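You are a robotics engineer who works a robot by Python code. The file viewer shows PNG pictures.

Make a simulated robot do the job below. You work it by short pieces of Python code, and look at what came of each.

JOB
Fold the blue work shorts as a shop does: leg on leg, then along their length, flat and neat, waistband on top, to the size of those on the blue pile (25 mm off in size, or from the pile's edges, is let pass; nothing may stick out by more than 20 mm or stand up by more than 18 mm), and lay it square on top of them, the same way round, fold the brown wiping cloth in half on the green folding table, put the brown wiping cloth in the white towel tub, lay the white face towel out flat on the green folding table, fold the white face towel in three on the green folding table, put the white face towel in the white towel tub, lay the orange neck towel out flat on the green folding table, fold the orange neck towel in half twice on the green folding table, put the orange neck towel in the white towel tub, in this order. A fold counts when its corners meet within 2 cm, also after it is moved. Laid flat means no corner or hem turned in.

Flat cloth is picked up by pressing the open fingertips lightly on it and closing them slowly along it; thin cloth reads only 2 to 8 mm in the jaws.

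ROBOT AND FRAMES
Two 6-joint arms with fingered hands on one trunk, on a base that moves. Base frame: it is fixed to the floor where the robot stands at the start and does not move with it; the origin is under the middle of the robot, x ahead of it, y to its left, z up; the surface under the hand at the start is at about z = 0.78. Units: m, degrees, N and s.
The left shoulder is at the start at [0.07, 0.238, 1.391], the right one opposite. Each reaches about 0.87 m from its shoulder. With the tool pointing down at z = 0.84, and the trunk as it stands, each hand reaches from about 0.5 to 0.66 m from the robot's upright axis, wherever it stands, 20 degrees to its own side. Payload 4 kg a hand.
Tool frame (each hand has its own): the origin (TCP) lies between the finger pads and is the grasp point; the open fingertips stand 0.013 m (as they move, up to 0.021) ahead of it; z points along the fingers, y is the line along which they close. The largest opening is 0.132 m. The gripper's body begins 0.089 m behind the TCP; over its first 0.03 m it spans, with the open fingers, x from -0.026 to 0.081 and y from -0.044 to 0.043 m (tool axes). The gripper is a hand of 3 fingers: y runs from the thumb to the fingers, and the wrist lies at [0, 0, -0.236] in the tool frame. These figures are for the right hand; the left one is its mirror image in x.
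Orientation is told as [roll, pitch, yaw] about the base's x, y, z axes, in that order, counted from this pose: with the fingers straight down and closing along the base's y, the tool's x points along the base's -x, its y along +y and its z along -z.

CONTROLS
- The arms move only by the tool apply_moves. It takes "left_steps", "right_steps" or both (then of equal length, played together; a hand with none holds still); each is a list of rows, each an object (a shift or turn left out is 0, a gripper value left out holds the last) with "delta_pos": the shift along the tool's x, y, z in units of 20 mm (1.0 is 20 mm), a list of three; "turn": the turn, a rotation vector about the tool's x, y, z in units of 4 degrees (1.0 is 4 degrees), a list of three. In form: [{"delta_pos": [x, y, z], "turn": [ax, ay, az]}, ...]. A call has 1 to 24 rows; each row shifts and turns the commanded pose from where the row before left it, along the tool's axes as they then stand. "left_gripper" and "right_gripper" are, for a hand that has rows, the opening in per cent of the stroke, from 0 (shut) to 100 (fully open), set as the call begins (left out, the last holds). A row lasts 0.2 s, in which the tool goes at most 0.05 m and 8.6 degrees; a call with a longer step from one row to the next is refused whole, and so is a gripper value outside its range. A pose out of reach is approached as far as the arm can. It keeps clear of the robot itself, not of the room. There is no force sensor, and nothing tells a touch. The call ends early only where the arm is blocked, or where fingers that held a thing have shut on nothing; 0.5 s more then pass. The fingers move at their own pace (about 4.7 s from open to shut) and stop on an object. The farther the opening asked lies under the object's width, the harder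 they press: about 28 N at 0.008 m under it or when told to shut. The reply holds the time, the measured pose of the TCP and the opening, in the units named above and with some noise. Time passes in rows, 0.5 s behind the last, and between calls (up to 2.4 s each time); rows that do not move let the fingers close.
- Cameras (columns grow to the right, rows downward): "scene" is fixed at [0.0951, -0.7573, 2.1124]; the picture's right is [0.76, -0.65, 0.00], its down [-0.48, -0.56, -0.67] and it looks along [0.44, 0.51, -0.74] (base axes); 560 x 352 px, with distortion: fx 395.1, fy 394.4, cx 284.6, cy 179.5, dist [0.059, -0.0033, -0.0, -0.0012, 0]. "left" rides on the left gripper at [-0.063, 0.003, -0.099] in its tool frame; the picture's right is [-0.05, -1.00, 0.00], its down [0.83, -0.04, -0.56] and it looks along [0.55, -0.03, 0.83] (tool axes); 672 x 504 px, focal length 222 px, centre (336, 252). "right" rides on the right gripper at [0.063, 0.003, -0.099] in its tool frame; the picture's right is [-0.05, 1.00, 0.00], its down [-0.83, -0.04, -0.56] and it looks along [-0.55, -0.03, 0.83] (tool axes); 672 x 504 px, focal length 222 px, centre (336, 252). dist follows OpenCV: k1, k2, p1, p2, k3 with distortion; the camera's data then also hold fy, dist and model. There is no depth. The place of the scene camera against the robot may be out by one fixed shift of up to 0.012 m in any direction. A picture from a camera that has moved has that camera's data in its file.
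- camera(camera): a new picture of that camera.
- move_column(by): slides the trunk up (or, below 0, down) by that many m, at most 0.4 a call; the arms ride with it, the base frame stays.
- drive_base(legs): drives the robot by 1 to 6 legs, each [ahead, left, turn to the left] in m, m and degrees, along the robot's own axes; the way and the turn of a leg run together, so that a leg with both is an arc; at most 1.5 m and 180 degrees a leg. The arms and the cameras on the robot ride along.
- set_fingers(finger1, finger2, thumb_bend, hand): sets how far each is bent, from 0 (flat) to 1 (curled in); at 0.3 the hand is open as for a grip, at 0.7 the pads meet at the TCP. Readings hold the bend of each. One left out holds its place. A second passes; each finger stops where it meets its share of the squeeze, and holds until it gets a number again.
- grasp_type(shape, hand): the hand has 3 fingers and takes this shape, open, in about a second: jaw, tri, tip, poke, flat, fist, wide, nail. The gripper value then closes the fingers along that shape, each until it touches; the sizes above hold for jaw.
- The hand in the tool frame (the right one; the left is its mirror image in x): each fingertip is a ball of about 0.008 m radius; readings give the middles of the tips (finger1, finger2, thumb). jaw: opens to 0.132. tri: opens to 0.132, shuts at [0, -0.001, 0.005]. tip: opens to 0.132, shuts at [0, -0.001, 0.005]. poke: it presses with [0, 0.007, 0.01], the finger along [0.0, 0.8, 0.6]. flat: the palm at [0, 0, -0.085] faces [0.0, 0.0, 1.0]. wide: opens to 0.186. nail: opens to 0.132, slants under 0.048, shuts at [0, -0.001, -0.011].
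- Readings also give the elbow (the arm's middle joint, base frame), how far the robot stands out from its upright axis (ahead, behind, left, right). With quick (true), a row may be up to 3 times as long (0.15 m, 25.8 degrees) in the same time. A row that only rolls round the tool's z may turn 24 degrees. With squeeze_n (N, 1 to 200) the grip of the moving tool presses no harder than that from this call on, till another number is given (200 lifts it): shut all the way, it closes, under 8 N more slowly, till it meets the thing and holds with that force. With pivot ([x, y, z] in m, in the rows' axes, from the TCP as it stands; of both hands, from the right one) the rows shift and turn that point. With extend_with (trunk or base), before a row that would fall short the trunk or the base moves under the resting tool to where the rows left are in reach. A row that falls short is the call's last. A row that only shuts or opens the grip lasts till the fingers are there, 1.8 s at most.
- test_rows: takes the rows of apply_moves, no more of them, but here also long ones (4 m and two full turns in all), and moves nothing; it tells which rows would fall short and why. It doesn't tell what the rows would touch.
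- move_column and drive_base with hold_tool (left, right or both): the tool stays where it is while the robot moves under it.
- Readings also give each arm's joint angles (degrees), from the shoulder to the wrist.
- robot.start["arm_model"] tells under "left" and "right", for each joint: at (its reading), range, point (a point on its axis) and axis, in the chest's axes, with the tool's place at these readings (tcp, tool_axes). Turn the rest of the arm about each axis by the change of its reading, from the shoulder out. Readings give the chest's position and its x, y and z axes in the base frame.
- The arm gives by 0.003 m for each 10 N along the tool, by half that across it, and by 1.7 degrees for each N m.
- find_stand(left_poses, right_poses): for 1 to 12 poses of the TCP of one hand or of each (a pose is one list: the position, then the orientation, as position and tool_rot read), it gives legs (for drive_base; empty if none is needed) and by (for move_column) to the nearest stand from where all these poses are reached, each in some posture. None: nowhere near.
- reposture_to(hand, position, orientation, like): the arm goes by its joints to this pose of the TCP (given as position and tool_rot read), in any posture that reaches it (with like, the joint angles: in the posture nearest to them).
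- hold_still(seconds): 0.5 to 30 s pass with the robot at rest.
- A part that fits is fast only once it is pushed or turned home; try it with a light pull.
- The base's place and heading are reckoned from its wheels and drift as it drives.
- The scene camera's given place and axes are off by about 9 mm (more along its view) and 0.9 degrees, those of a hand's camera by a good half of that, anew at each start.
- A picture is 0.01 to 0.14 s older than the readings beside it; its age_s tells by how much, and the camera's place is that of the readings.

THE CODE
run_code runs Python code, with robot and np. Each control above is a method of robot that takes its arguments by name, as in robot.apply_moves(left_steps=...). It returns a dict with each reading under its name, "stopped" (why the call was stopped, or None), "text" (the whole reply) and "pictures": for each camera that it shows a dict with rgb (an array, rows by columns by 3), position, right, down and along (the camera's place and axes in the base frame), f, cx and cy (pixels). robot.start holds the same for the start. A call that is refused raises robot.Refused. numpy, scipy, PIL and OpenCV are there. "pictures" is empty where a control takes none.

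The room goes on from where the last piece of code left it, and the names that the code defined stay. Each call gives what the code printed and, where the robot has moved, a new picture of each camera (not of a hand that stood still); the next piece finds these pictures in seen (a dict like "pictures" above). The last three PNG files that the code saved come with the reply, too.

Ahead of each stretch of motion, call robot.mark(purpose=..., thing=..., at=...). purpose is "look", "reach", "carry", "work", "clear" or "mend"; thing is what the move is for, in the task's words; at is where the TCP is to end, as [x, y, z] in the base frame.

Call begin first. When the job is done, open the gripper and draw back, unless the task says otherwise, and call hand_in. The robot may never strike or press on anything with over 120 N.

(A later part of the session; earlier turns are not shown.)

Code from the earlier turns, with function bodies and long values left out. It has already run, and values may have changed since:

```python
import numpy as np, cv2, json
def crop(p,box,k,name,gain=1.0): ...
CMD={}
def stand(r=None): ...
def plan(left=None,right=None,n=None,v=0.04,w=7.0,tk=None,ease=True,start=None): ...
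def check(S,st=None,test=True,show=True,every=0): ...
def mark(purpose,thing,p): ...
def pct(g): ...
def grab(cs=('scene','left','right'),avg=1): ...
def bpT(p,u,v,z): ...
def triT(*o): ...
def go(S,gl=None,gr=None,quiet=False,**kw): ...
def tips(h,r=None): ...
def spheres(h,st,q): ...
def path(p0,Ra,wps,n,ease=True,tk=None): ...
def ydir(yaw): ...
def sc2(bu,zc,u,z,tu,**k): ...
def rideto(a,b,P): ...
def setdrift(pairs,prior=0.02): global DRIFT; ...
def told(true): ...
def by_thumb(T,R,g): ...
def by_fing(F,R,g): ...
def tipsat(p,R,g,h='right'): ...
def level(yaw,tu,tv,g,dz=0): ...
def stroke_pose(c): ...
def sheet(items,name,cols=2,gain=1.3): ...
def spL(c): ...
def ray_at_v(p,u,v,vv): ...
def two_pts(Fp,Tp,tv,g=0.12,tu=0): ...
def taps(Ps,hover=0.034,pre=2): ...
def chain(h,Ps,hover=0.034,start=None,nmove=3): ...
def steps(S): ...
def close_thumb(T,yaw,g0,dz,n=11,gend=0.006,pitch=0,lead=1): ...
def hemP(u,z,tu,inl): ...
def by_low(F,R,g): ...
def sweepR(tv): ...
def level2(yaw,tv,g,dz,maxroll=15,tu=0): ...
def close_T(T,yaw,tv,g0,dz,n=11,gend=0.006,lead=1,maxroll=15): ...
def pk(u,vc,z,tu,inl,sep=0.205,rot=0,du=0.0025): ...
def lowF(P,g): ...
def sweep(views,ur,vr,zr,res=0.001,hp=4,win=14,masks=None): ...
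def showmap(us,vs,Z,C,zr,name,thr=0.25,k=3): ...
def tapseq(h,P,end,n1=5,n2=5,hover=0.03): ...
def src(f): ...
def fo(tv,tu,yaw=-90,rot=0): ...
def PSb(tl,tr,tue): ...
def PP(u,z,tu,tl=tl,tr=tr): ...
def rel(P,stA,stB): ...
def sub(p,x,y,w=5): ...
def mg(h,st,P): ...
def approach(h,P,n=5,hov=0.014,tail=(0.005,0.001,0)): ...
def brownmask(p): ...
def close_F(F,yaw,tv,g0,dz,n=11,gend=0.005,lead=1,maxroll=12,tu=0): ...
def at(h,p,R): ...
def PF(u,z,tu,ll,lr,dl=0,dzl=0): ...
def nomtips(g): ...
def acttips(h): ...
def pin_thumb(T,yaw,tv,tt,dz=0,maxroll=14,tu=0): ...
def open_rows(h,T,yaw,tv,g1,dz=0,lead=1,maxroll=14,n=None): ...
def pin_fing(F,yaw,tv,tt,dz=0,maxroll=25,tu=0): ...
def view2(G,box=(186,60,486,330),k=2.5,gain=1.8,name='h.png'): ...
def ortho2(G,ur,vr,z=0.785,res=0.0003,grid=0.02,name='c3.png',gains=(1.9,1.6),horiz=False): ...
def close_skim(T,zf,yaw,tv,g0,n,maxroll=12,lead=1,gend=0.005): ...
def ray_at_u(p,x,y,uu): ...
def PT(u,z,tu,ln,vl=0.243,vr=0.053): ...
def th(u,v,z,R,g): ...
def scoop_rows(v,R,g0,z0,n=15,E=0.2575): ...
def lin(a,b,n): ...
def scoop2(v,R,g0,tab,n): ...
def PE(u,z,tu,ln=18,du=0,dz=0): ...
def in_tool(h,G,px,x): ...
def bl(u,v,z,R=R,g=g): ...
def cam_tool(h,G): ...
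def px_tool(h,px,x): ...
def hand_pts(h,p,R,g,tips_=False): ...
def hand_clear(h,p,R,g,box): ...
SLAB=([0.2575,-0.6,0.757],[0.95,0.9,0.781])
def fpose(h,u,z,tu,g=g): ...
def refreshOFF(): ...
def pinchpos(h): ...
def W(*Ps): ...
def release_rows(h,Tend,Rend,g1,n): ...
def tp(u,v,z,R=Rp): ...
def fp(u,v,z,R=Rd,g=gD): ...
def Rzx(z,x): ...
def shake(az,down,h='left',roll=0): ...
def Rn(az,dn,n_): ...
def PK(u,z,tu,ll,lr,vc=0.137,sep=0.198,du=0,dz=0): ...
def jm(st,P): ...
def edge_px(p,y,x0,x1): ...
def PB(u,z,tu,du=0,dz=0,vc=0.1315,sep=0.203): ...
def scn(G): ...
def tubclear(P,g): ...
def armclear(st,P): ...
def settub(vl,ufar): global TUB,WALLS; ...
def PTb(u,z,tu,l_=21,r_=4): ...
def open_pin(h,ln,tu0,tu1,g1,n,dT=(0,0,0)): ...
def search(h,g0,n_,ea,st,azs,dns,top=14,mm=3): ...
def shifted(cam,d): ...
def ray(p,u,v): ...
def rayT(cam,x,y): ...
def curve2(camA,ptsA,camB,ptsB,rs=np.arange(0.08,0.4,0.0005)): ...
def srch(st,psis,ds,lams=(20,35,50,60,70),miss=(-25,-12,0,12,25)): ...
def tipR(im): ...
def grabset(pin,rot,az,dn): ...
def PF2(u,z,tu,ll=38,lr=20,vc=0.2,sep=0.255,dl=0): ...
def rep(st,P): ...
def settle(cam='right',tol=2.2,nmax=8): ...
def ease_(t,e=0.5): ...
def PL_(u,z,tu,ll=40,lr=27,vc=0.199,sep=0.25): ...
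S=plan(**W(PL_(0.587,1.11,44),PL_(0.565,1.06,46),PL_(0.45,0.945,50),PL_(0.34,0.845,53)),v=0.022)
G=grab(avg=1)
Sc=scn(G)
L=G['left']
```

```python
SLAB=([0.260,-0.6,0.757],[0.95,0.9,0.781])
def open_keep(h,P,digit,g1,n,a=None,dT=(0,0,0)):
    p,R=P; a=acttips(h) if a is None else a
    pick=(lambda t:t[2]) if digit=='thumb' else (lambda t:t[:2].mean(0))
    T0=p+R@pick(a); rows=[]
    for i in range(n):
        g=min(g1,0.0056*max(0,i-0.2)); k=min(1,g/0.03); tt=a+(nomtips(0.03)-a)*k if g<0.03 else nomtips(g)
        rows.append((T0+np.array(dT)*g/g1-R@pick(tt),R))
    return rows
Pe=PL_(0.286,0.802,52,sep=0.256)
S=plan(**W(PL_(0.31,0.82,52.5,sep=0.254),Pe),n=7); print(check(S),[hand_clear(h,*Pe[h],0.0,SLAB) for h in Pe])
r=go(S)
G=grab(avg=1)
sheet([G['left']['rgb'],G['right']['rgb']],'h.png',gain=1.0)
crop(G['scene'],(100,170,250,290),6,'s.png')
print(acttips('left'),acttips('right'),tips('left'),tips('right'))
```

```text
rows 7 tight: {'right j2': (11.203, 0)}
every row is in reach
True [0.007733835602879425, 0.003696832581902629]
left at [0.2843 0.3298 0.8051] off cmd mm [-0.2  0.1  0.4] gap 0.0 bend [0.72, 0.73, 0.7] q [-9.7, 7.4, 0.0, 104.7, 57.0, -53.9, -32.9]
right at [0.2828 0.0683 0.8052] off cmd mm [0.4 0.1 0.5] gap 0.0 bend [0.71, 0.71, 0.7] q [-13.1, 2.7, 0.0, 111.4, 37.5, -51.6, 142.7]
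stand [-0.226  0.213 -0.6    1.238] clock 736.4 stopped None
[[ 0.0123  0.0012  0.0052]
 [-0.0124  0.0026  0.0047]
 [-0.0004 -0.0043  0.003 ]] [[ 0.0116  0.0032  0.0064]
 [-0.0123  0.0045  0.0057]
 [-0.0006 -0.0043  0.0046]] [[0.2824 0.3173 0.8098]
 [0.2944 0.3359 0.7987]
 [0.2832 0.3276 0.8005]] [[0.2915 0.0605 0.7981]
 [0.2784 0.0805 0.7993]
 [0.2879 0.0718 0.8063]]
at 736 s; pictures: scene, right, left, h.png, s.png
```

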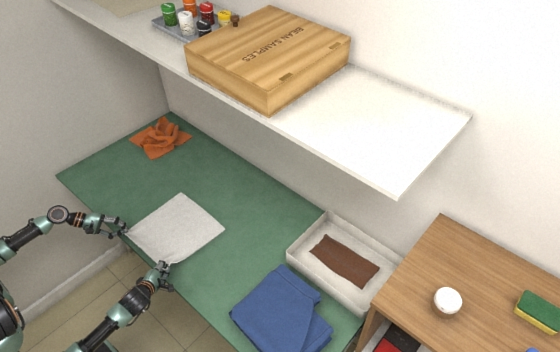

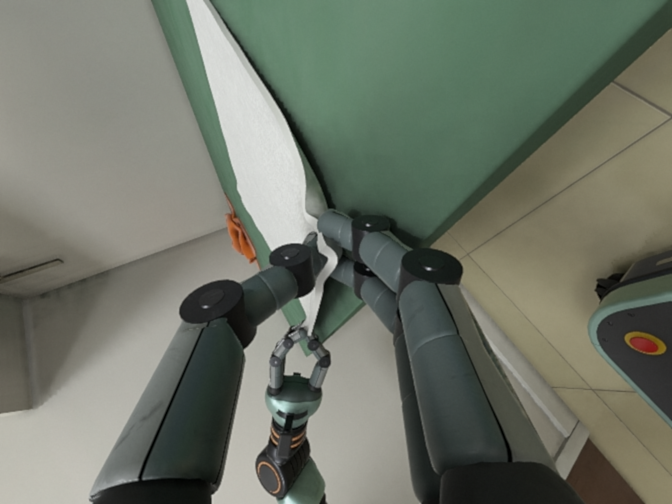

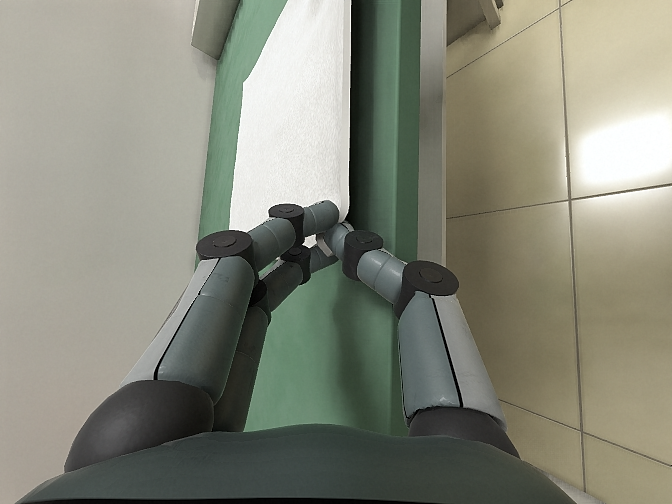

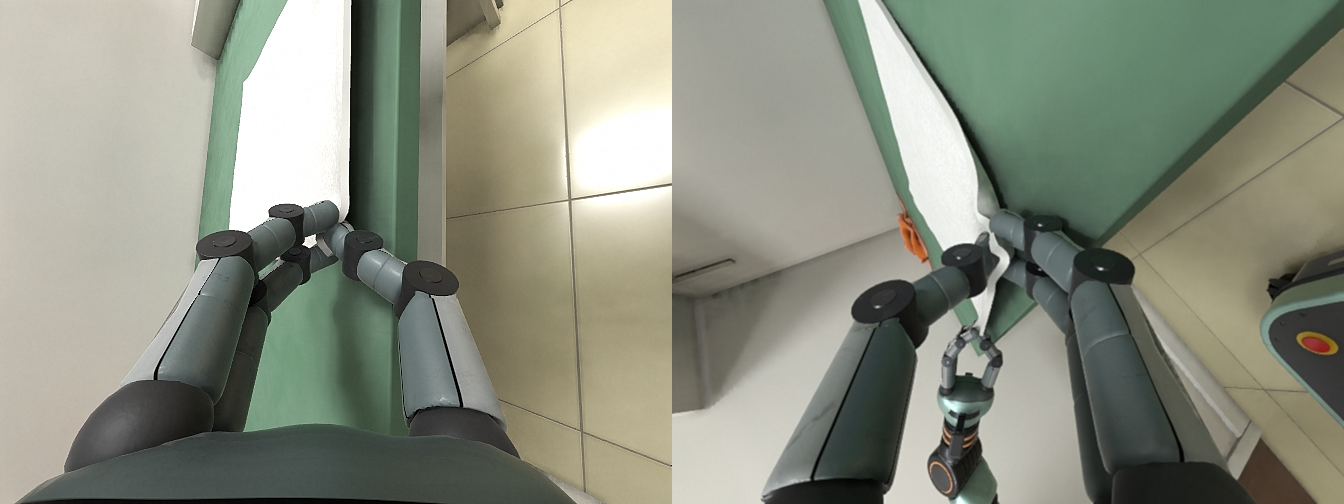

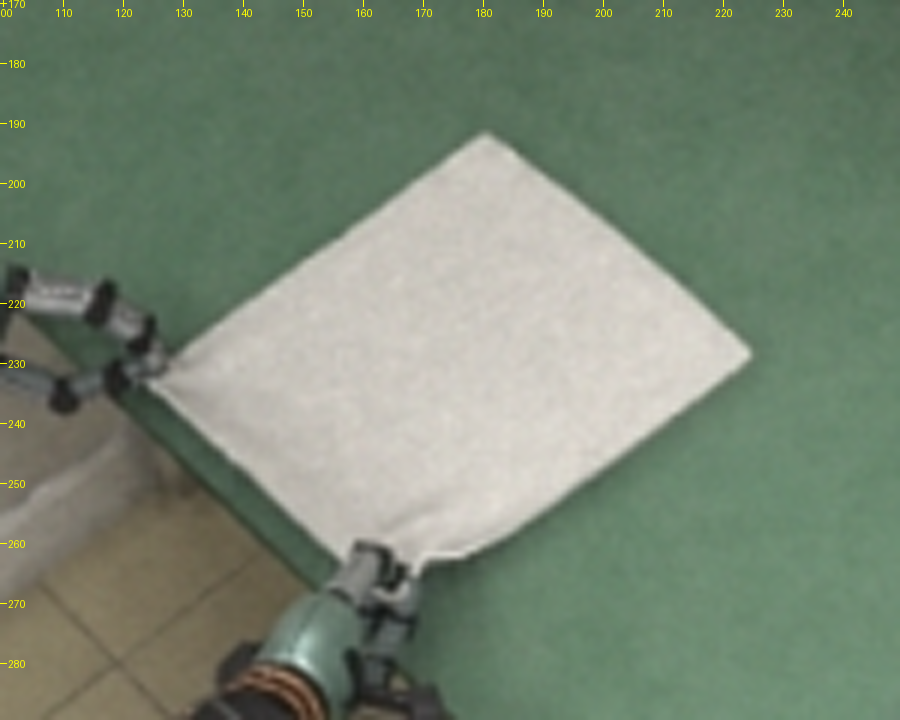

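```python
G9=G
S={'left':open_keep('left',CMD['left'],'thumb',0.062,12),'right':open_keep('right',CMD['right'],'fingers',0.062,12)}
# from the 6th row on, slide out toward the robot
for h in S: S[h]=[(p+np.array([-0.011*max(0,i-4)**1.0,0,0]),R) for i,(p,R) in enumerate(S[h])]
print([[round(hand_clear(h,*S[h][i],min(0.062,0.0056*i),SLAB),4) for i in range(12)] for h in S])
pl,Rl=S['left'][-1]; pr,Rr_=S['right'][-1]
N=12; ts=ease_(np.arange(1,N+1)/N,0.3)
PLs=th(0.185,0.318,0.742,fo(-25,60),0.062); PRs=th(0.185,0.055,0.742,fo(20,60),0.062)
S['left']+=path(pl,Rl,[PLs],N)
S['right']+=path(pr,Rr_,[(PRs[0],fo(20,60,yaw=-256+14))],4)
Rq=S['right'][-1][1]
S['right']+=[(PRs[0],fo(20,60,yaw=-242+19*(i+1))) for i in range(8)]
print(steps(S),check(S,every=4,test=False), PLs[0],PRs[0])
print([round(hand_clear('right',*S['right'][i],0.062,SLAB),4) for i in range(12,24)])
```

```text
[[0.0077, 0.0082, 0.0091, 0.0101, 0.011, 0.0118, 0.015, 0.0215, 0.03, 0.0396, 0.0497, 0.06], [0.0037, 0.0039, 0.0046, 0.0054, 0.0061, 0.0071, 0.0087, 0.0149, 0.024, 0.0342, 0.0447, 0.0554]]
0 left [0.284 0.33  0.805] [ -9.   8. 104.  57. -54. -33.]
0 right [0.282 0.068 0.805] [-13.   2. 111.  37. -52. 143.]
4 left [0.292 0.33  0.816] [ -8.   8. 104.  56. -55. -31.]
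4 right [0.29  0.072 0.815] [-11.   2. 111.  36. -54. 144.]
8 left [0.256 0.33  0.826] [-14.   9. 112.  56. -55. -29.]
8 right [0.252 0.074 0.825] [-18.   1. 119.  35. -54. 144.]
12 left [0.227 0.33  0.83 ] [-20.   9. 117.  55. -53. -28.]
12 right [0.219 0.072 0.822] [-25.   0. 123.  35. -50. 139.]
16 left [0.218 0.326 0.811] [-24.   3. 118.  50. -48. -33.]
16 right [0.201 0.054 0.778] [-32.  -0. 116.  42. -32.  95.]
20 left [0.206 0.322 0.788] [-29.  -4. 116.  46. -40. -42.]
20 right [0.201 0.054 0.778] [-32.  -0. 116.  42. -32.  19.]
23 left [0.202 0.32  0.778] [-31.  -7. 115.  45. -36. -47.]
23 right [0.201 0.054 0.778] [-32.  -0. 116.  42. -32. -38.]
rows 24 tight: {'right j2': (8.676, 15), 'left j2': (1.666, 23)}
{'left': (np.float64(0.01), np.float64(1.9)), 'right': (np.float64(0.02), np.float64(19.0))} None [0.20161046 0.31969047 0.77802062] [0.20149481 0.05363192 0.77808739]
[0.0557, 0.0593, 0.0599, 0.0578, 0.0574, 0.0488, 0.0412, 0.0379, 0.0391, 0.0383, 0.0424, 0.0482]
at 736 s; pictures: none, as the robot has not moved
```

```python
PLs=th(0.185,0.318,0.742,fo(-32,60),0.062)
S['left']=S['left'][:12]+path(pl,Rl,[PLs],12)
mark('clear','white face towel',PRs[0])
r=go(S,gl=pct(0.062),gr=pct(0.062))
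G=grab(avg=3)
sheet([G['left']['rgb'],G['right']['rgb']],'h.png',gain=1.0)
crop(G['scene'],(100,170,250,290),6,'s.png')
```

```text
left at [0.2011 0.3198 0.7778] off cmd mm [-0.8 -0.3 -0.1] gap 0.0621 bend [0.51, 0.51, 0.51] q [-29.1, -0.6, 0.0, 112.7, 56.7, -38.9, -50.2]
right at [0.2023 0.0536 0.7784] off cmd mm [0.8 0.  0.3] gap 0.0627 bend [0.51, 0.51, 0.51] q [-31.9, 0.0, 0.0, 116.3, 41.9, -31.5, -37.6]
stand [-0.228  0.213 -0.6    1.238] clock 743.9 stopped None
at 744 s; pictures: scene, right, left, h.png, s.png
```

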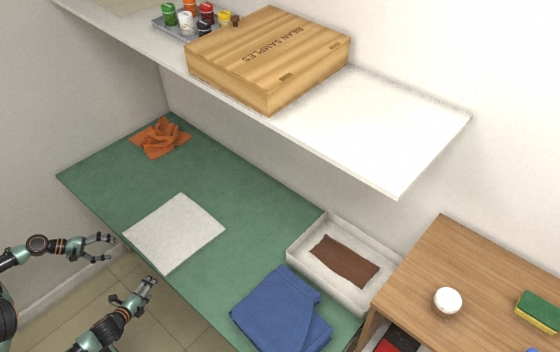

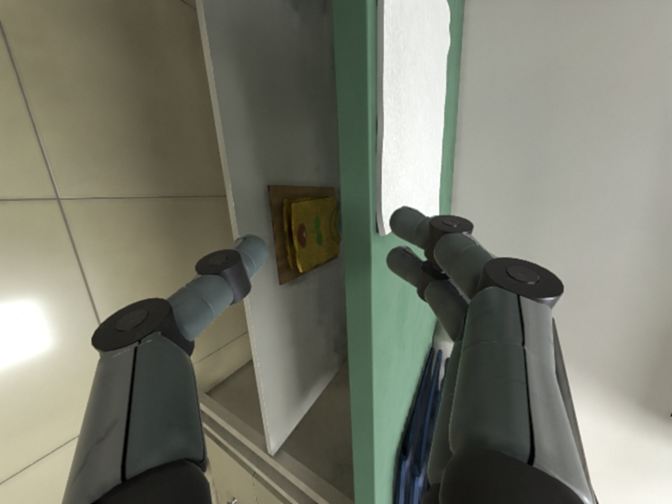

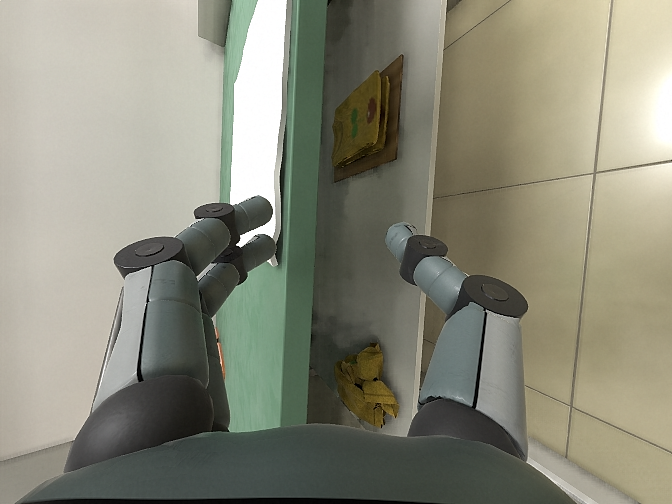

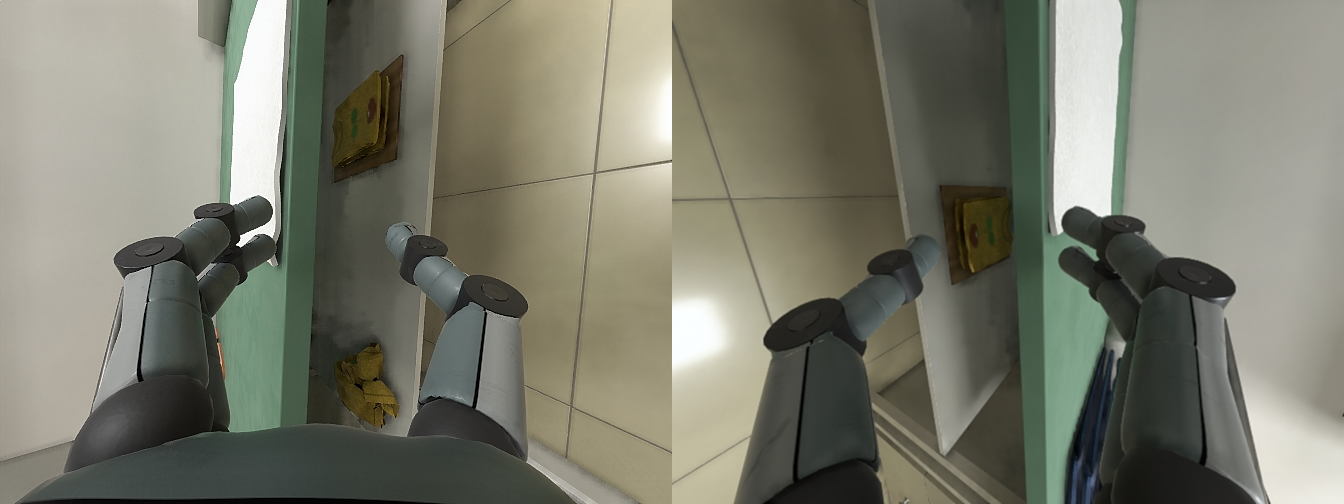

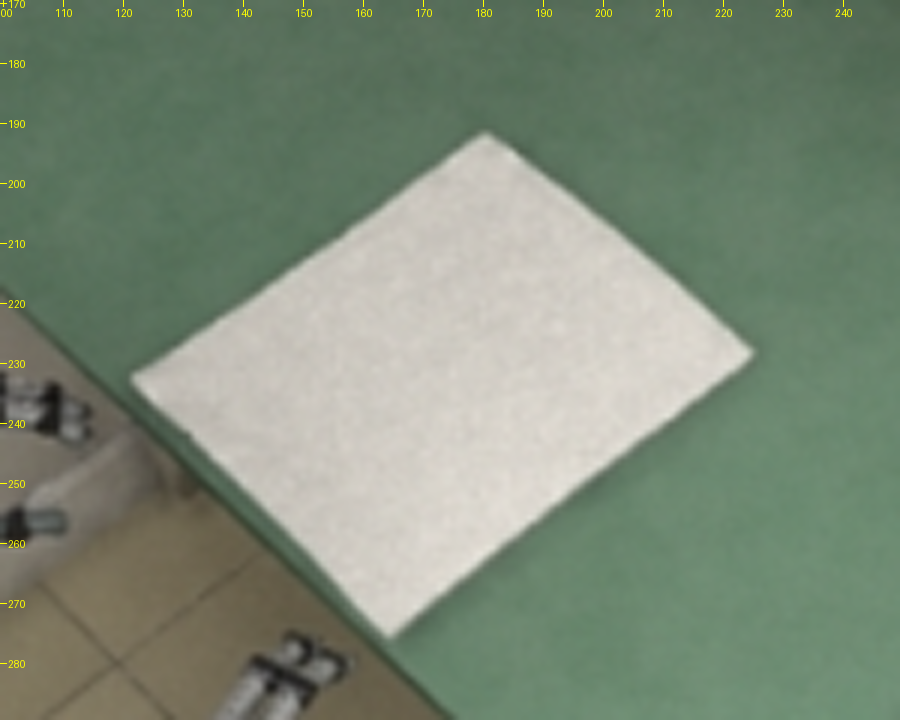

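```python
G_wflat=G; Sc=scn(G); L=G['left']; Rr=G['right']
cs={'NL':(120.7,232.5),'NR':(164.2,276.2),'FL':(180.4,191.2),'FR':(225.3,228.2)}
Cw={k:bpT(Sc,*v_,0.785) for k,v_ in cs.items()}; print({k:v_.round(4).tolist() for k,v_ in Cw.items()})
for a,b in[('NL','NR'),('FL','FR'),('NL','FL'),('NR','FR')]: print(a,b,np.linalg.norm(Cw[a]-Cw[b]).round(4))
print('table edge in scene',[bpT(Sc,x,y,0.781).round(4).tolist() for x,y in[(100,217.3),(130,245),(150,265),(175,290)]])
crop(L,(210,150,330,300),6,'l.png',gain=1.0); crop(Rr,(330,130,450,280),6,'r.png',gain=1.0)
print('edge L',[bpT(L,edge_px(L,y,305,330),y,0.757).round(4).tolist() for y in(50,150,250)])
print('edge R',[bpT(Rr,edge_px(Rr,y,325,350),y,0.757).round(4).tolist() for y in(50,150,300)])
```

```text
{'NL': [0.2686, 0.337, 0.785], 'NR': [0.2578, 0.0445, 0.785], 'FL': [0.5666, 0.3292, 0.785], 'FR': [0.5556, 0.0305, 0.785]}
NL NR 0.2927
FL FR 0.2989
NL FL 0.2981
NR FR 0.2981
table edge in scene [[0.2593, 0.4719, 0.781], [0.2581, 0.2607, 0.781], [0.2537, 0.1264, 0.781], [0.2491, -0.028, 0.781]]
edge L [[0.2581, 0.1721, 0.757], [0.2592, 0.2488, 0.757], [0.2603, 0.3285, 0.757]]
edge R [[0.251, 0.1691, 0.757], [0.2509, 0.1117, 0.757], [0.2488, 0.0015, 0.757]]
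at 744 s; pictures: l.png, r.png
```

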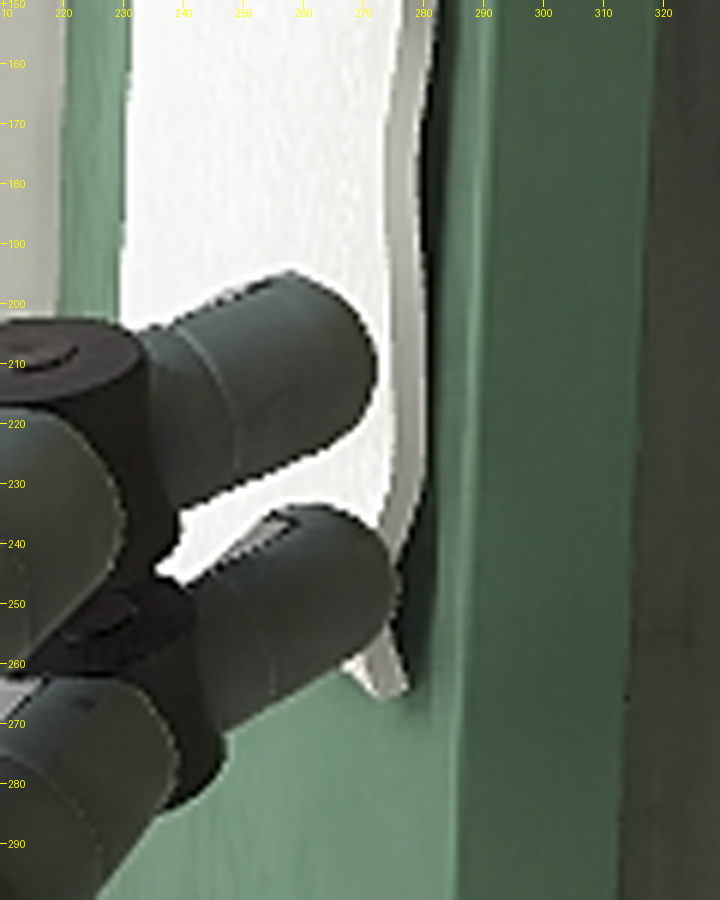

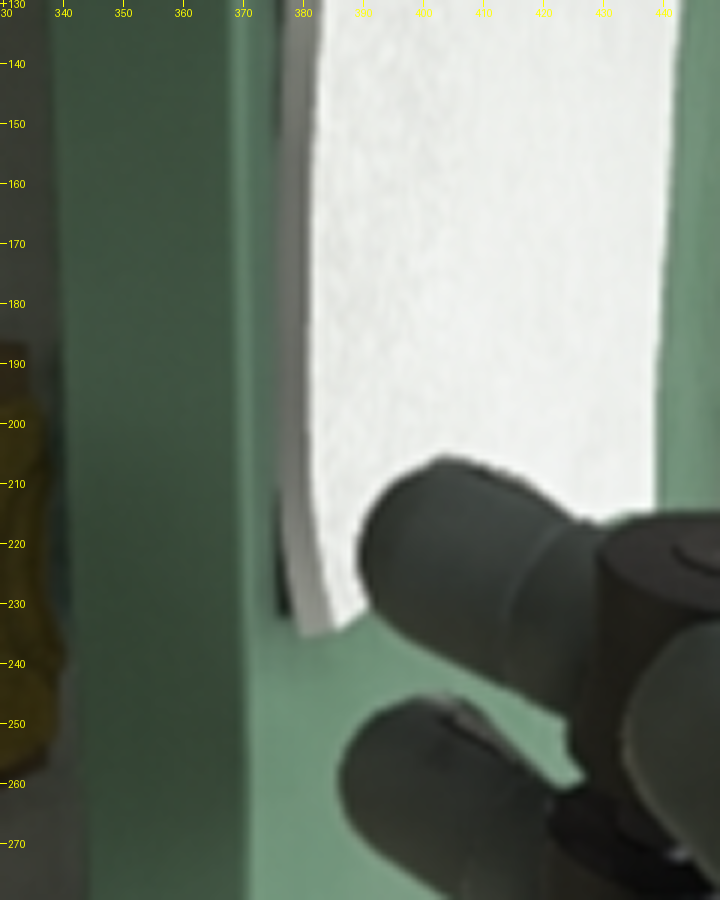

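```python
print('NL',ray_at_u(L,274,265,0.27),'NR',ray_at_u(Rr,382,235,0.266))
R9=G9['right']; print('edge from G9 R',[bpT(R9,edge_px(R9,y,x0,x1),y,0.757).round(4).tolist() for y,x0,x1 in[(60,590,640),(120,530,580),(200,450,500)]])
L9=G9['left']; print('edge from G9 L',[bpT(L9,edge_px(L9,y,410,430),y,0.757).round(4).tolist() for y in(40,120,200)])
EL,ER=0.2615,0.257
LL,LR=32,22
vL,vR=0.318,0.062
def fing(h,u,z,tu=66,g=0.062):
    R=fo(-LL if h=='left' else LR,tu); v_=vL if h=='left' else vR; du=(EL if h=='left' else ER)-0.2575
    p,_=by_thumb([0,v_,0],R,g); t=tipsat(p,R,g); return p+[u+du-t[:2,0].mean(),0,z-t[:2,2].min()],R
for u,z in[(0.22,0.805),(0.30,0.803),(0.337,0.803),(0.337,0.790),(0.289,0.790),(0.289,0.7995)]:
    P={h:fing(h,u,z) for h in('left','right')}; print(u,z,[round(hand_clear(h,*P[h],0.062,SLAB),4) for h in P],tipsat(*P['left'],0.062)[2].round(4),rep(stand(),P))
```

```text
NL [0.27   0.3414 0.7868] NR [0.266  0.0514 0.7818]
edge from G9 R [[0.257, -0.0168, 0.757], [0.257, -0.0034, 0.757], [0.2573, 0.0293, 0.757]]
edge from G9 L [[0.26, 0.195, 0.757], [0.2607, 0.2506, 0.757], [0.2613, 0.3024, 0.757]]
0.22 0.805 [0.0445, 0.0506] [0.1915 0.318  0.7367] l:[-29, 0, 108, 69, -34, -65] m8 r:[-32, 0, 111, 61, -26, -58] m8
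0.3 0.803 [0.0097, 0.0116] [0.2715 0.318  0.7347] l:[-15, 0, 98, 64, -35, -59] m9 r:[-18, 0, 102, 53, -29, -50] m8
0.337 0.803 [-0.0036, 0.0043] [0.3085 0.318  0.7347] l:[-8, 0, 92, 64, -36, -58] m9 r:[-11, 0, 96, 52, -29, -48] m9
0.337 0.79 [0.0024, 0.0113] [0.3085 0.318  0.7217] l:[-8, 0, 89, 67, -35, -62] m9 r:[-11, 0, 93, 55, -28, -52] m9
0.289 0.79 [0.0112, 0.0117] [0.2605 0.318  0.7217] l:[-16, 0, 96, 68, -34, -64] m8 r:[-19, 0, 100, 58, -27, -55] m8
0.289 0.7995 [0.0168, 0.0201] [0.2605 0.318  0.7312] l:[-16, 0, 99, 66, -35, -61] m8 r:[-20, 0, 102, 55, -28, -52] m8
at 744 s; pictures: none, as the robot has not moved
```

```python
vL,vR=0.321,0.069; g_=0.074
def FP(u,z,tu=68): return {h:fing(h,u,z,tu,g_) for h in('left','right')}
S=plan(**W(FP(0.265,0.808,66),FP(0.315,0.804),FP(0.336,0.797)),n=9)
S2=plan(**W(FP(0.337,0.7903)),start={h:S[h][-1] for h in S},n=2,ease=False)
S3=plan(**W(FP(0.289,0.7903)),start={h:S2[h][-1] for h in S},n=6)
S4=plan(**W(FP(0.288,0.801,66)),start={h:S3[h][-1] for h in S},n=2,ease=False)
S={h:S[h]+S2[h]+[S2[h][-1]]+S3[h]+[S3[h][-1]]+S4[h] for h in S}
print(check(S),[round(min(hand_clear(h,*P,g_,SLAB) for P in S[h]),4) for h in S],[round(min(hand_clear(h,*P,0.062,SLAB) for P in S[h][:3]),4) for h in S])
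mark('work','white face towel',S['right'][-1][0])
r=go(S,gl=pct(g_),gr=pct(g_))
G=grab(avg=2)
view2(G,box=(196,100,476,340),k=2.6,gain=1.0)
crop(G['scene'],(100,170,250,290),6,'s.png')
```

```text
rows 21 tight: {'left j2': (8.762, 0), 'right j2': (7.087, 2), 'left table': (0.019, 11), 'right table': (0.036, 10)}
every row is in reach
True [0.0007, 0.0104] [0.0279, 0.0311]
left at [0.2704 0.3228 0.7643] off cmd mm [ 0.4 -0.4 -0.4] gap 0.0733 bend [0.48, 0.48, 0.48] q [-17.5, 0.2, 0.0, 98.7, 67.4, -34.5, -62.7]
right at [0.2662 0.0677 0.7643] off cmd mm [1.1 0.2 0.2] gap 0.0736 bend [0.48, 0.48, 0.48] q [-20.7, -1.4, 0.0, 102.7, 55.2, -27.6, -53.8]
stand [-0.227  0.213 -0.6    1.238] clock 748.6 stopped None
at 749 s; pictures: scene, right, left, h.png, s.png
```

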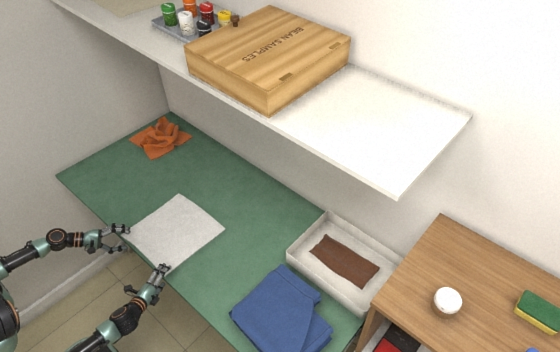

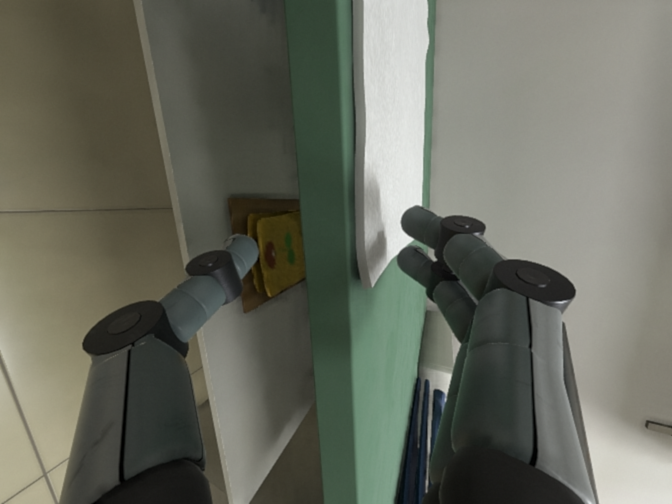

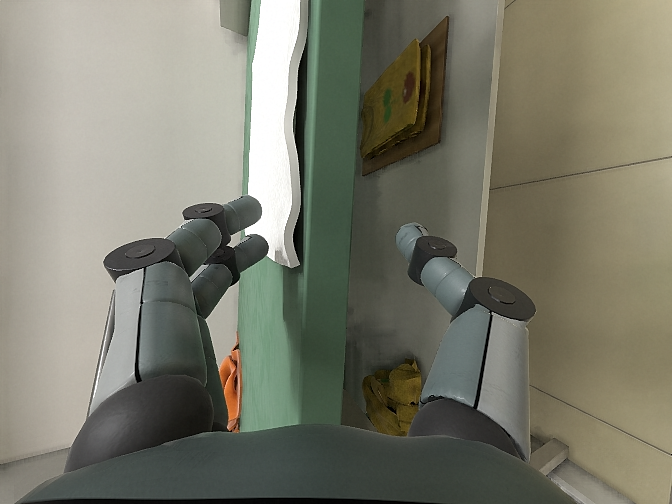

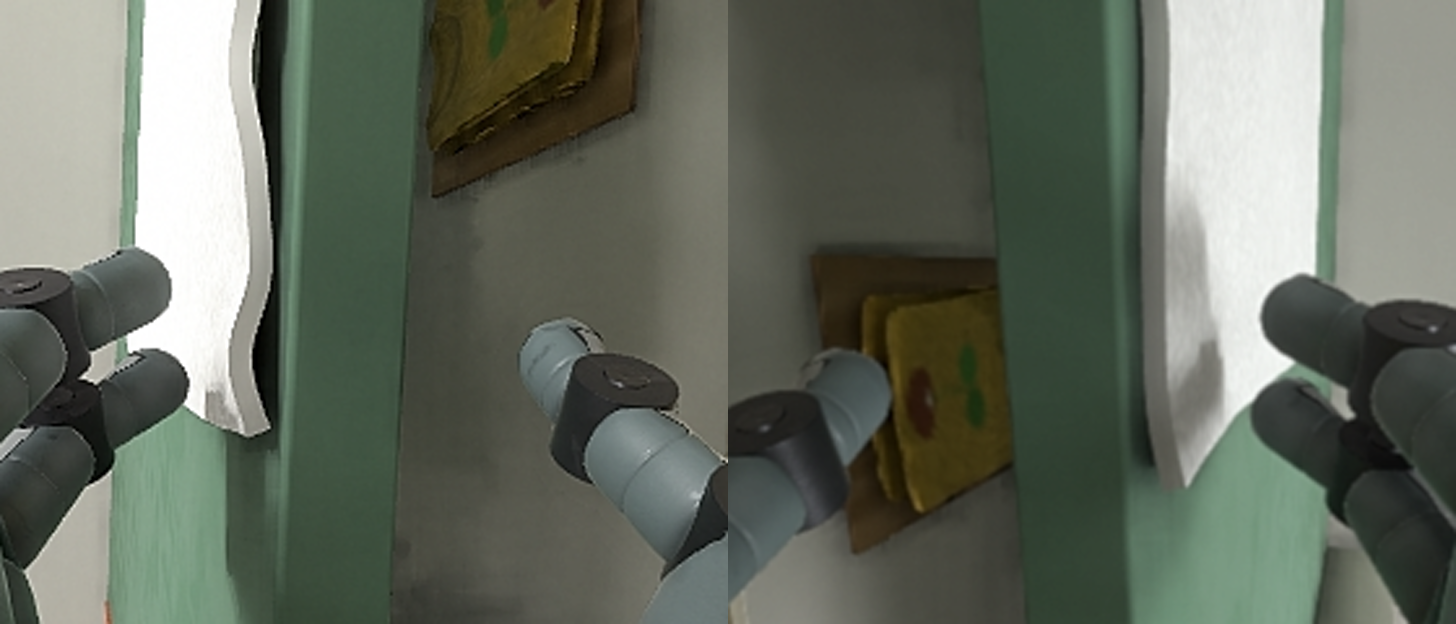

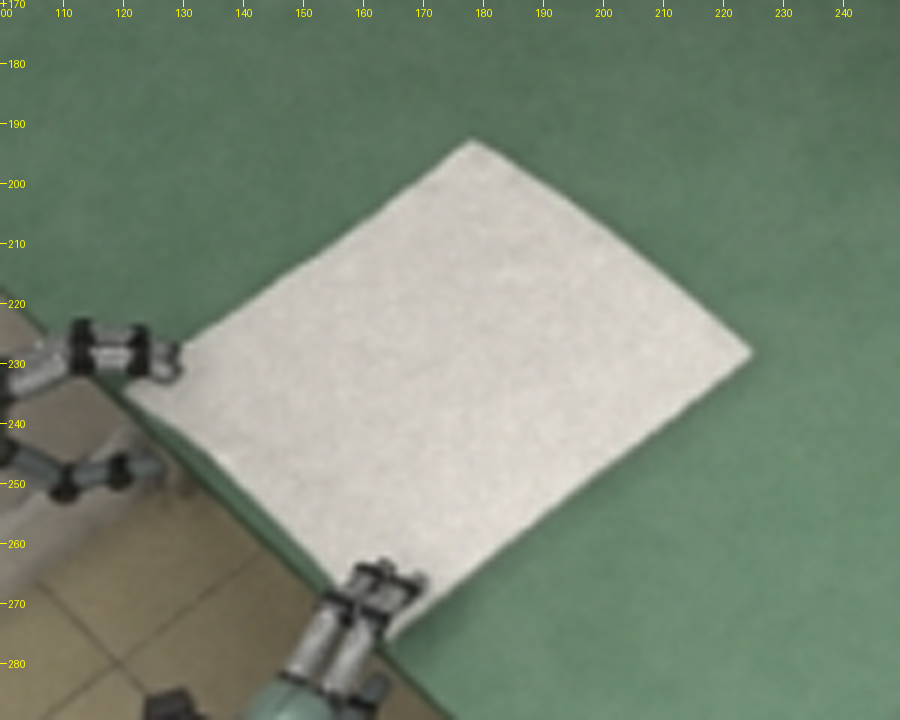

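```python
print(tips('left'),tips('right'),acttips('left'),acttips('right'),nomtips(0.074))
L=G['left']; Rr=G['right']
def top_px(cam,y,x0,x1,sg):
    r_=cam['rgb'][y-2:y+3,x0:x1,1].astype(float).mean(0); d=sg*np.diff(r_); i=d.argmax(); return x0+i+0.5
for y in(60,150,330):
    xl=top_px(L,y,298,318,-1); xr=top_px(Rr,y,340,360,1)
    print(y,xl,ray_at_u(L,xl,y,0.2605),ray_at_u(L,edge_px(L,y,335,375),y,0.2605),'|',xr,ray_at_u(Rr,xr,y,0.2575),ray_at_u(Rr,edge_px(Rr,y,280,320),y,0.2575))
print('NL',ray_at_u(L,297,266,0.265),'NR',ray_at_u(Rr,369,286,0.266))
```

```text
[[0.2879 0.3095 0.8064]
 [0.2986 0.3306 0.8006]
 [0.2549 0.3204 0.7207]] [[0.2846 0.0808 0.8054]
 [0.293  0.059  0.8022]
 [0.2512 0.0693 0.7205]] [[ 0.0125  0.0446  0.0052]
 [-0.0119  0.0455  0.0061]
 [-0.0001 -0.0462  0.0042]] [[ 0.012   0.045   0.0049]
 [-0.0116  0.0455  0.0051]
 [ 0.     -0.0461  0.0044]] [[ 0.012   0.0445  0.005 ]
 [-0.012   0.0445  0.005 ]
 [ 0.     -0.0455  0.004 ]]
60 299.5 [0.2605 0.2465 0.7869] [0.2605 0.2344 0.756 ] | 353.5 [0.2575 0.1437 0.7826] [0.2575 0.1521 0.7537]
150 313.5 [0.2605 0.2835 0.7787] [0.2605 0.2786 0.7565] | 355.5 [0.2575 0.1124 0.7821] [0.2575 0.1168 0.7531]
330 300.5 [0.2605 0.3671 0.7814] [0.2605 0.3702 0.7573] | 350.5 [0.2575 0.0311 0.7761] [0.2575 0.0261 0.7522]
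NL [0.265  0.3375 0.783 ] NR [0.266  0.0516 0.7834]
at 749 s; pictures: none, as the robot has not moved
```

```python
vL,vR=0.318,0.073
def FP2(uL,uR,zL,zR,tu=68): return {'left':fing('left',uL,zL,tu,g_),'right':fing('right',uR,zR,tu,g_)}
S=plan(**W(FP2(0.32,0.325,0.801,0.801),FP2(0.331,0.338,0.795,0.795),FP2(0.331,0.338,0.786,0.7845)),n=7)
print([round(min(hand_clear(h,*P,g_,SLAB) for P in S[h]),4) for h in S])
mark('mend','white face towel',S['right'][-1][0])
r=go(S); print(tips('left'),tips('right'),acttips('left'),acttips('right'))
```

```text
[0.0056, 0.0046]
left at [0.3142 0.3199 0.7496] off cmd mm [-0.2 -0.2  0.9] gap 0.0762 bend [0.47, 0.46, 0.47] q [-9.2, -0.3, 0.0, 87.6, 73.9, -32.9, -71.1]
right at [0.317  0.0717 0.7489] off cmd mm [0.4 0.2 2.2] gap 0.0752 bend [0.47, 0.46, 0.48] q [-11.4, -1.9, 0.0, 90.7, 62.9, -25.0, -63.0]
stand [-0.228  0.213 -0.6    1.238] clock 750.5 stopped None
[[0.3301 0.3066 0.7923]
 [0.3427 0.3277 0.7905]
 [0.3003 0.3176 0.7054]] [[0.3341 0.0851 0.7919]
 [0.3432 0.0622 0.791 ]
 [0.3037 0.0732 0.7046]] [[ 0.0125  0.0485  0.0054]
 [-0.0119  0.0455  0.0061]
 [-0.0001 -0.0462  0.0042]] [[ 0.0122  0.0463  0.0049]
 [-0.0123  0.0488  0.0044]
 [ 0.     -0.0461  0.0044]]
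at 750 s; pictures: scene, right, left
```

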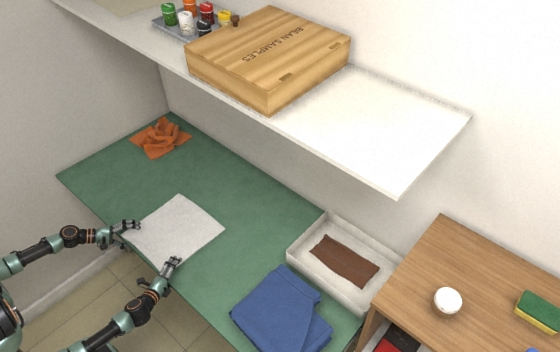

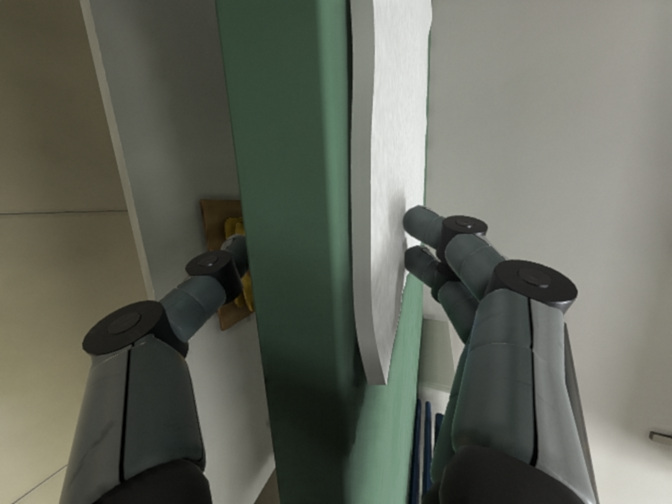

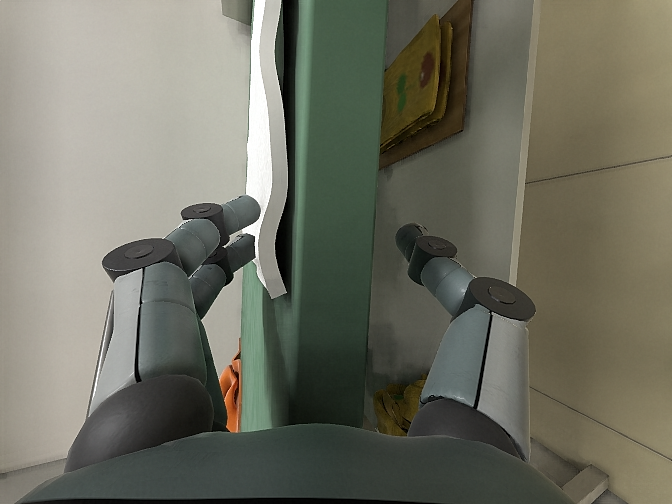

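```python
S=plan(**W(FP2(0.289,0.289,0.7865,0.7853)),n=7)
S4=plan(**W(FP2(0.288,0.288,0.801,0.800,66)),start={h:S[h][-1] for h in S},n=3,ease=False)
S={h:S[h]+[S[h][-1]]+S4[h] for h in S}
mark('work','white face towel',S['right'][-1][0])
r=go(S)
G=grab(avg=2)
view2(G,box=(196,100,476,340),k=2.6,gain=1.0)
crop(G['scene'],(100,170,250,290),6,'s.png')
```

```text
left at [0.2704 0.32   0.7638] off cmd mm [ 0.4 -0.1 -0.9] gap 0.0701 bend [0.48, 0.52, 0.48] q [-17.4, -0.3, 0.0, 98.6, 67.1, -34.6, -62.7]
right at [0.2656 0.0713 0.7626] off cmd mm [ 0.4 -0.2 -0.5] gap 0.0698 bend [0.48, 0.52, 0.48] q [-20.8, -2.2, 0.0, 102.3, 55.4, -27.4, -55.1]
stand [-0.227  0.213 -0.6    1.238] clock 753.2 stopped None
at 753 s; pictures: scene, right, left, h.png, s.png
```

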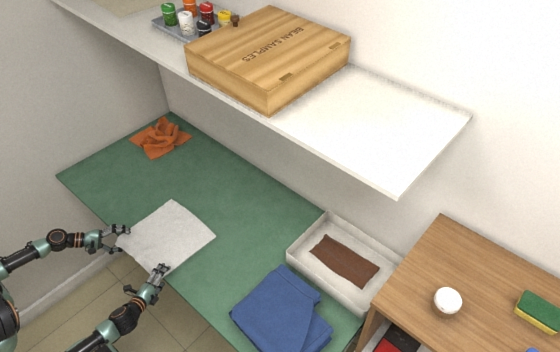

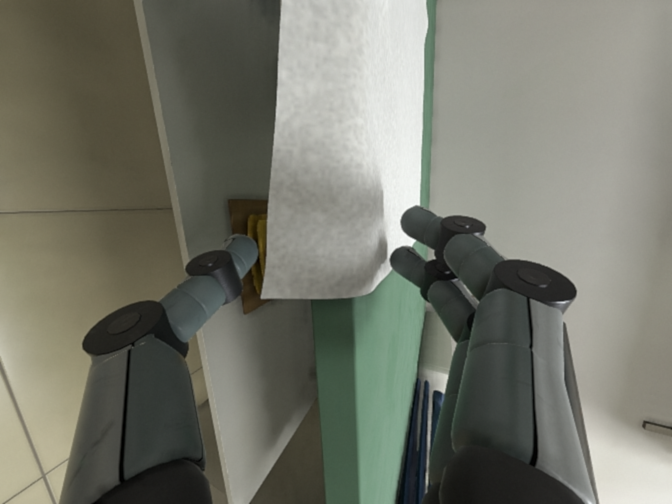

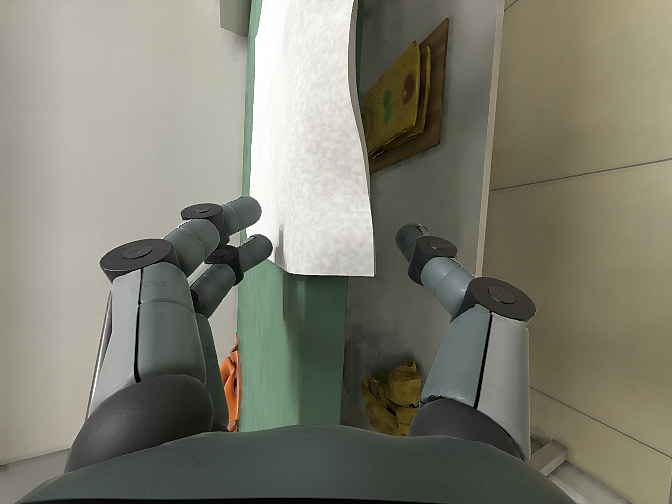

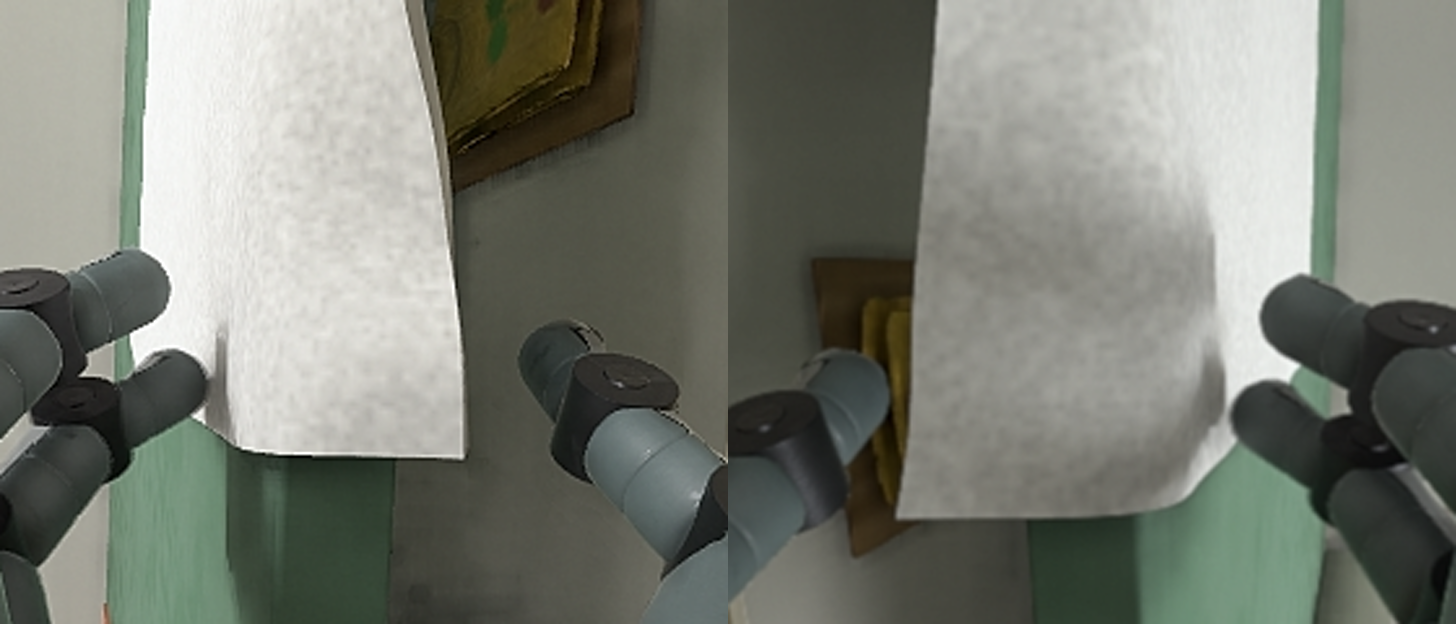

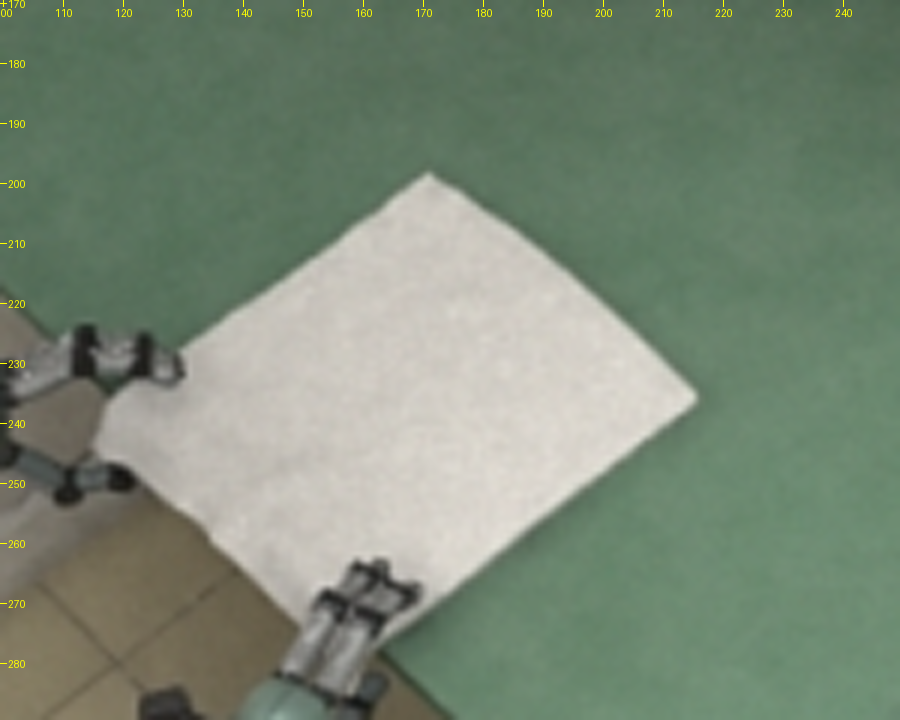

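```python
G10=G; L=G['left']; Rr=G['right']; Sc=scn(G)
def ray_at_vT(cam,x,y,vv):
    o,d=rayT(cam,x,y); return (o+d*(vv-o[1])/d[1]).round(4)
print('L side',[ray_at_vT(L,x,y,0.338).tolist() for x,y in[(374,276),(345,275.5),(315,275),(292,274),(280,266)]])
print('R side',[ray_at_vT(Rr,x,y,0.051).tolist() for x,y in[(261,298),(300,298.5),(340,298),(368,293),(385,275)]])
print('NL tri',triT((L,374,276),(Sc,115,244)))
print('far',bpT(Sc,171,198,0.785).round(4),bpT(Sc,216,235.7,0.785).round(4))
TAB=np.array([(0.074,0.2565,0.724),(0.062,0.2555,0.733),(0.05,0.2515,0.743),(0.04,0.2475,0.751),(0.03,0.2445,0.758),(0.018,0.241,0.766),(0.004,0.237,0.773)])
def scoopS(tab,n=14,g0=0.071,tu=66):
    S={}
    for h,v_,ln,E in(('left',vL,-LL,EL),('right',vR,LR,ER)):
        t=np.array(tab,float); t[:,1]+=E-0.2575; S[h]=scoop2(v_,fo(ln,tu),g0,t,n)
    return S
S=scoopS(TAB)
for h in S:
    print(h,[ (round(max(0.004,0.071-0.0056*(i+0.5)),3),tipsat(*P,max(0.004,0.071-0.0056*(i+0.5)))[:,[0,2]].round(3).tolist()) for i,P in enumerate(S[h])][::2])
```

```text
L side [[0.25, 0.338, 0.7484], [0.2533, 0.338, 0.7626], [0.2565, 0.338, 0.7764], [0.2608, 0.338, 0.7859], [0.2946, 0.338, 0.7843]]
R side [[0.2439, 0.051, 0.7321], [0.2498, 0.051, 0.7517], [0.2564, 0.051, 0.7702], [0.2664, 0.051, 0.7811], [0.2967, 0.051, 0.7826]]
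NL tri (array([0.229 , 0.3318, 0.7599]), array([0.0043, 0.0043]))
far [0.5146 0.3292 0.785 ] [0.5055 0.0321 0.785 ]
left [(0.068, [[0.301, 0.802], [0.289, 0.808], [0.26, 0.728]]), (0.057, [[0.294, 0.801], [0.282, 0.806], [0.258, 0.737]]), (0.046, [[0.286, 0.8], [0.274, 0.805], [0.254, 0.746]]), (0.035, [[0.277, 0.798], [0.265, 0.803], [0.25, 0.755]]), (0.023, [[0.269, 0.795], [0.258, 0.801], [0.247, 0.762]]), (0.012, [[0.261, 0.792], [0.25, 0.797], [0.243, 0.769]]), (0.004, [[0.256, 0.788], [0.244, 0.794], [0.241, 0.773]])]
right [(0.068, [[0.287, 0.807], [0.295, 0.803], [0.256, 0.728]]), (0.057, [[0.28, 0.805], [0.288, 0.802], [0.253, 0.737]]), (0.046, [[0.271, 0.804], [0.279, 0.801], [0.249, 0.746]]), (0.035, [[0.263, 0.802], [0.271, 0.799], [0.245, 0.755]]), (0.023, [[0.255, 0.8], [0.263, 0.796], [0.242, 0.762]]), (0.012, [[0.247, 0.796], [0.255, 0.792], [0.239, 0.769]]), (0.004, [[0.241, 0.793], [0.25, 0.789], [0.236, 0.773]])]
at 753 s; pictures: none, as the robot has not moved
```

```python
vL,vR=0.316,0.072
TAB=np.array([(0.074,0.257,0.724),(0.062,0.257,0.732),(0.05,0.254,0.742),(0.04,0.249,0.750),(0.03,0.2445,0.758),(0.018,0.2385,0.766),(0.004,0.2315,0.773)])
S=scoopS(TAB,n=15)
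print(check(S),[round(min(hand_clear(h,*P,max(0.004,0.071-0.0056*(i+0.5)),SLAB) for i,P in enumerate(S[h])),4) for h in S])
mark('reach','white face towel',S['right'][-1][0])
r=go(S,gl=0,gr=0)
G=grab(avg=2)
view2(G,box=(226,140,446,340),k=3.3,gain=1.0)
crop(G['scene'],(100,170,250,290),6,'s.png')
```

```text
rows 15 tight: {'left j2': (8.266, 14), 'right j2': (6.437, 12)}
every row is in reach
True [0.0106, 0.0152]
left at [0.237  0.3175 0.7851] off cmd mm [ 0.3 -0.6  1.1] gap 0.0 bend [0.7, 0.7, 0.7] q [-24.1, -1.1, 0.0, 107.2, 64.2, -35.5, -60.3]
right at [0.2337 0.0708 0.7853] off cmd mm [1.9 0.3 1.2] gap 0.0 bend [0.7, 0.69, 0.7] q [-27.1, -2.3, 0.0, 110.7, 52.7, -28.9, -51.6]
stand [-0.228  0.213 -0.7    1.238] clock 757.8 stopped None
at 758 s; pictures: scene, right, left, h.png, s.png
```

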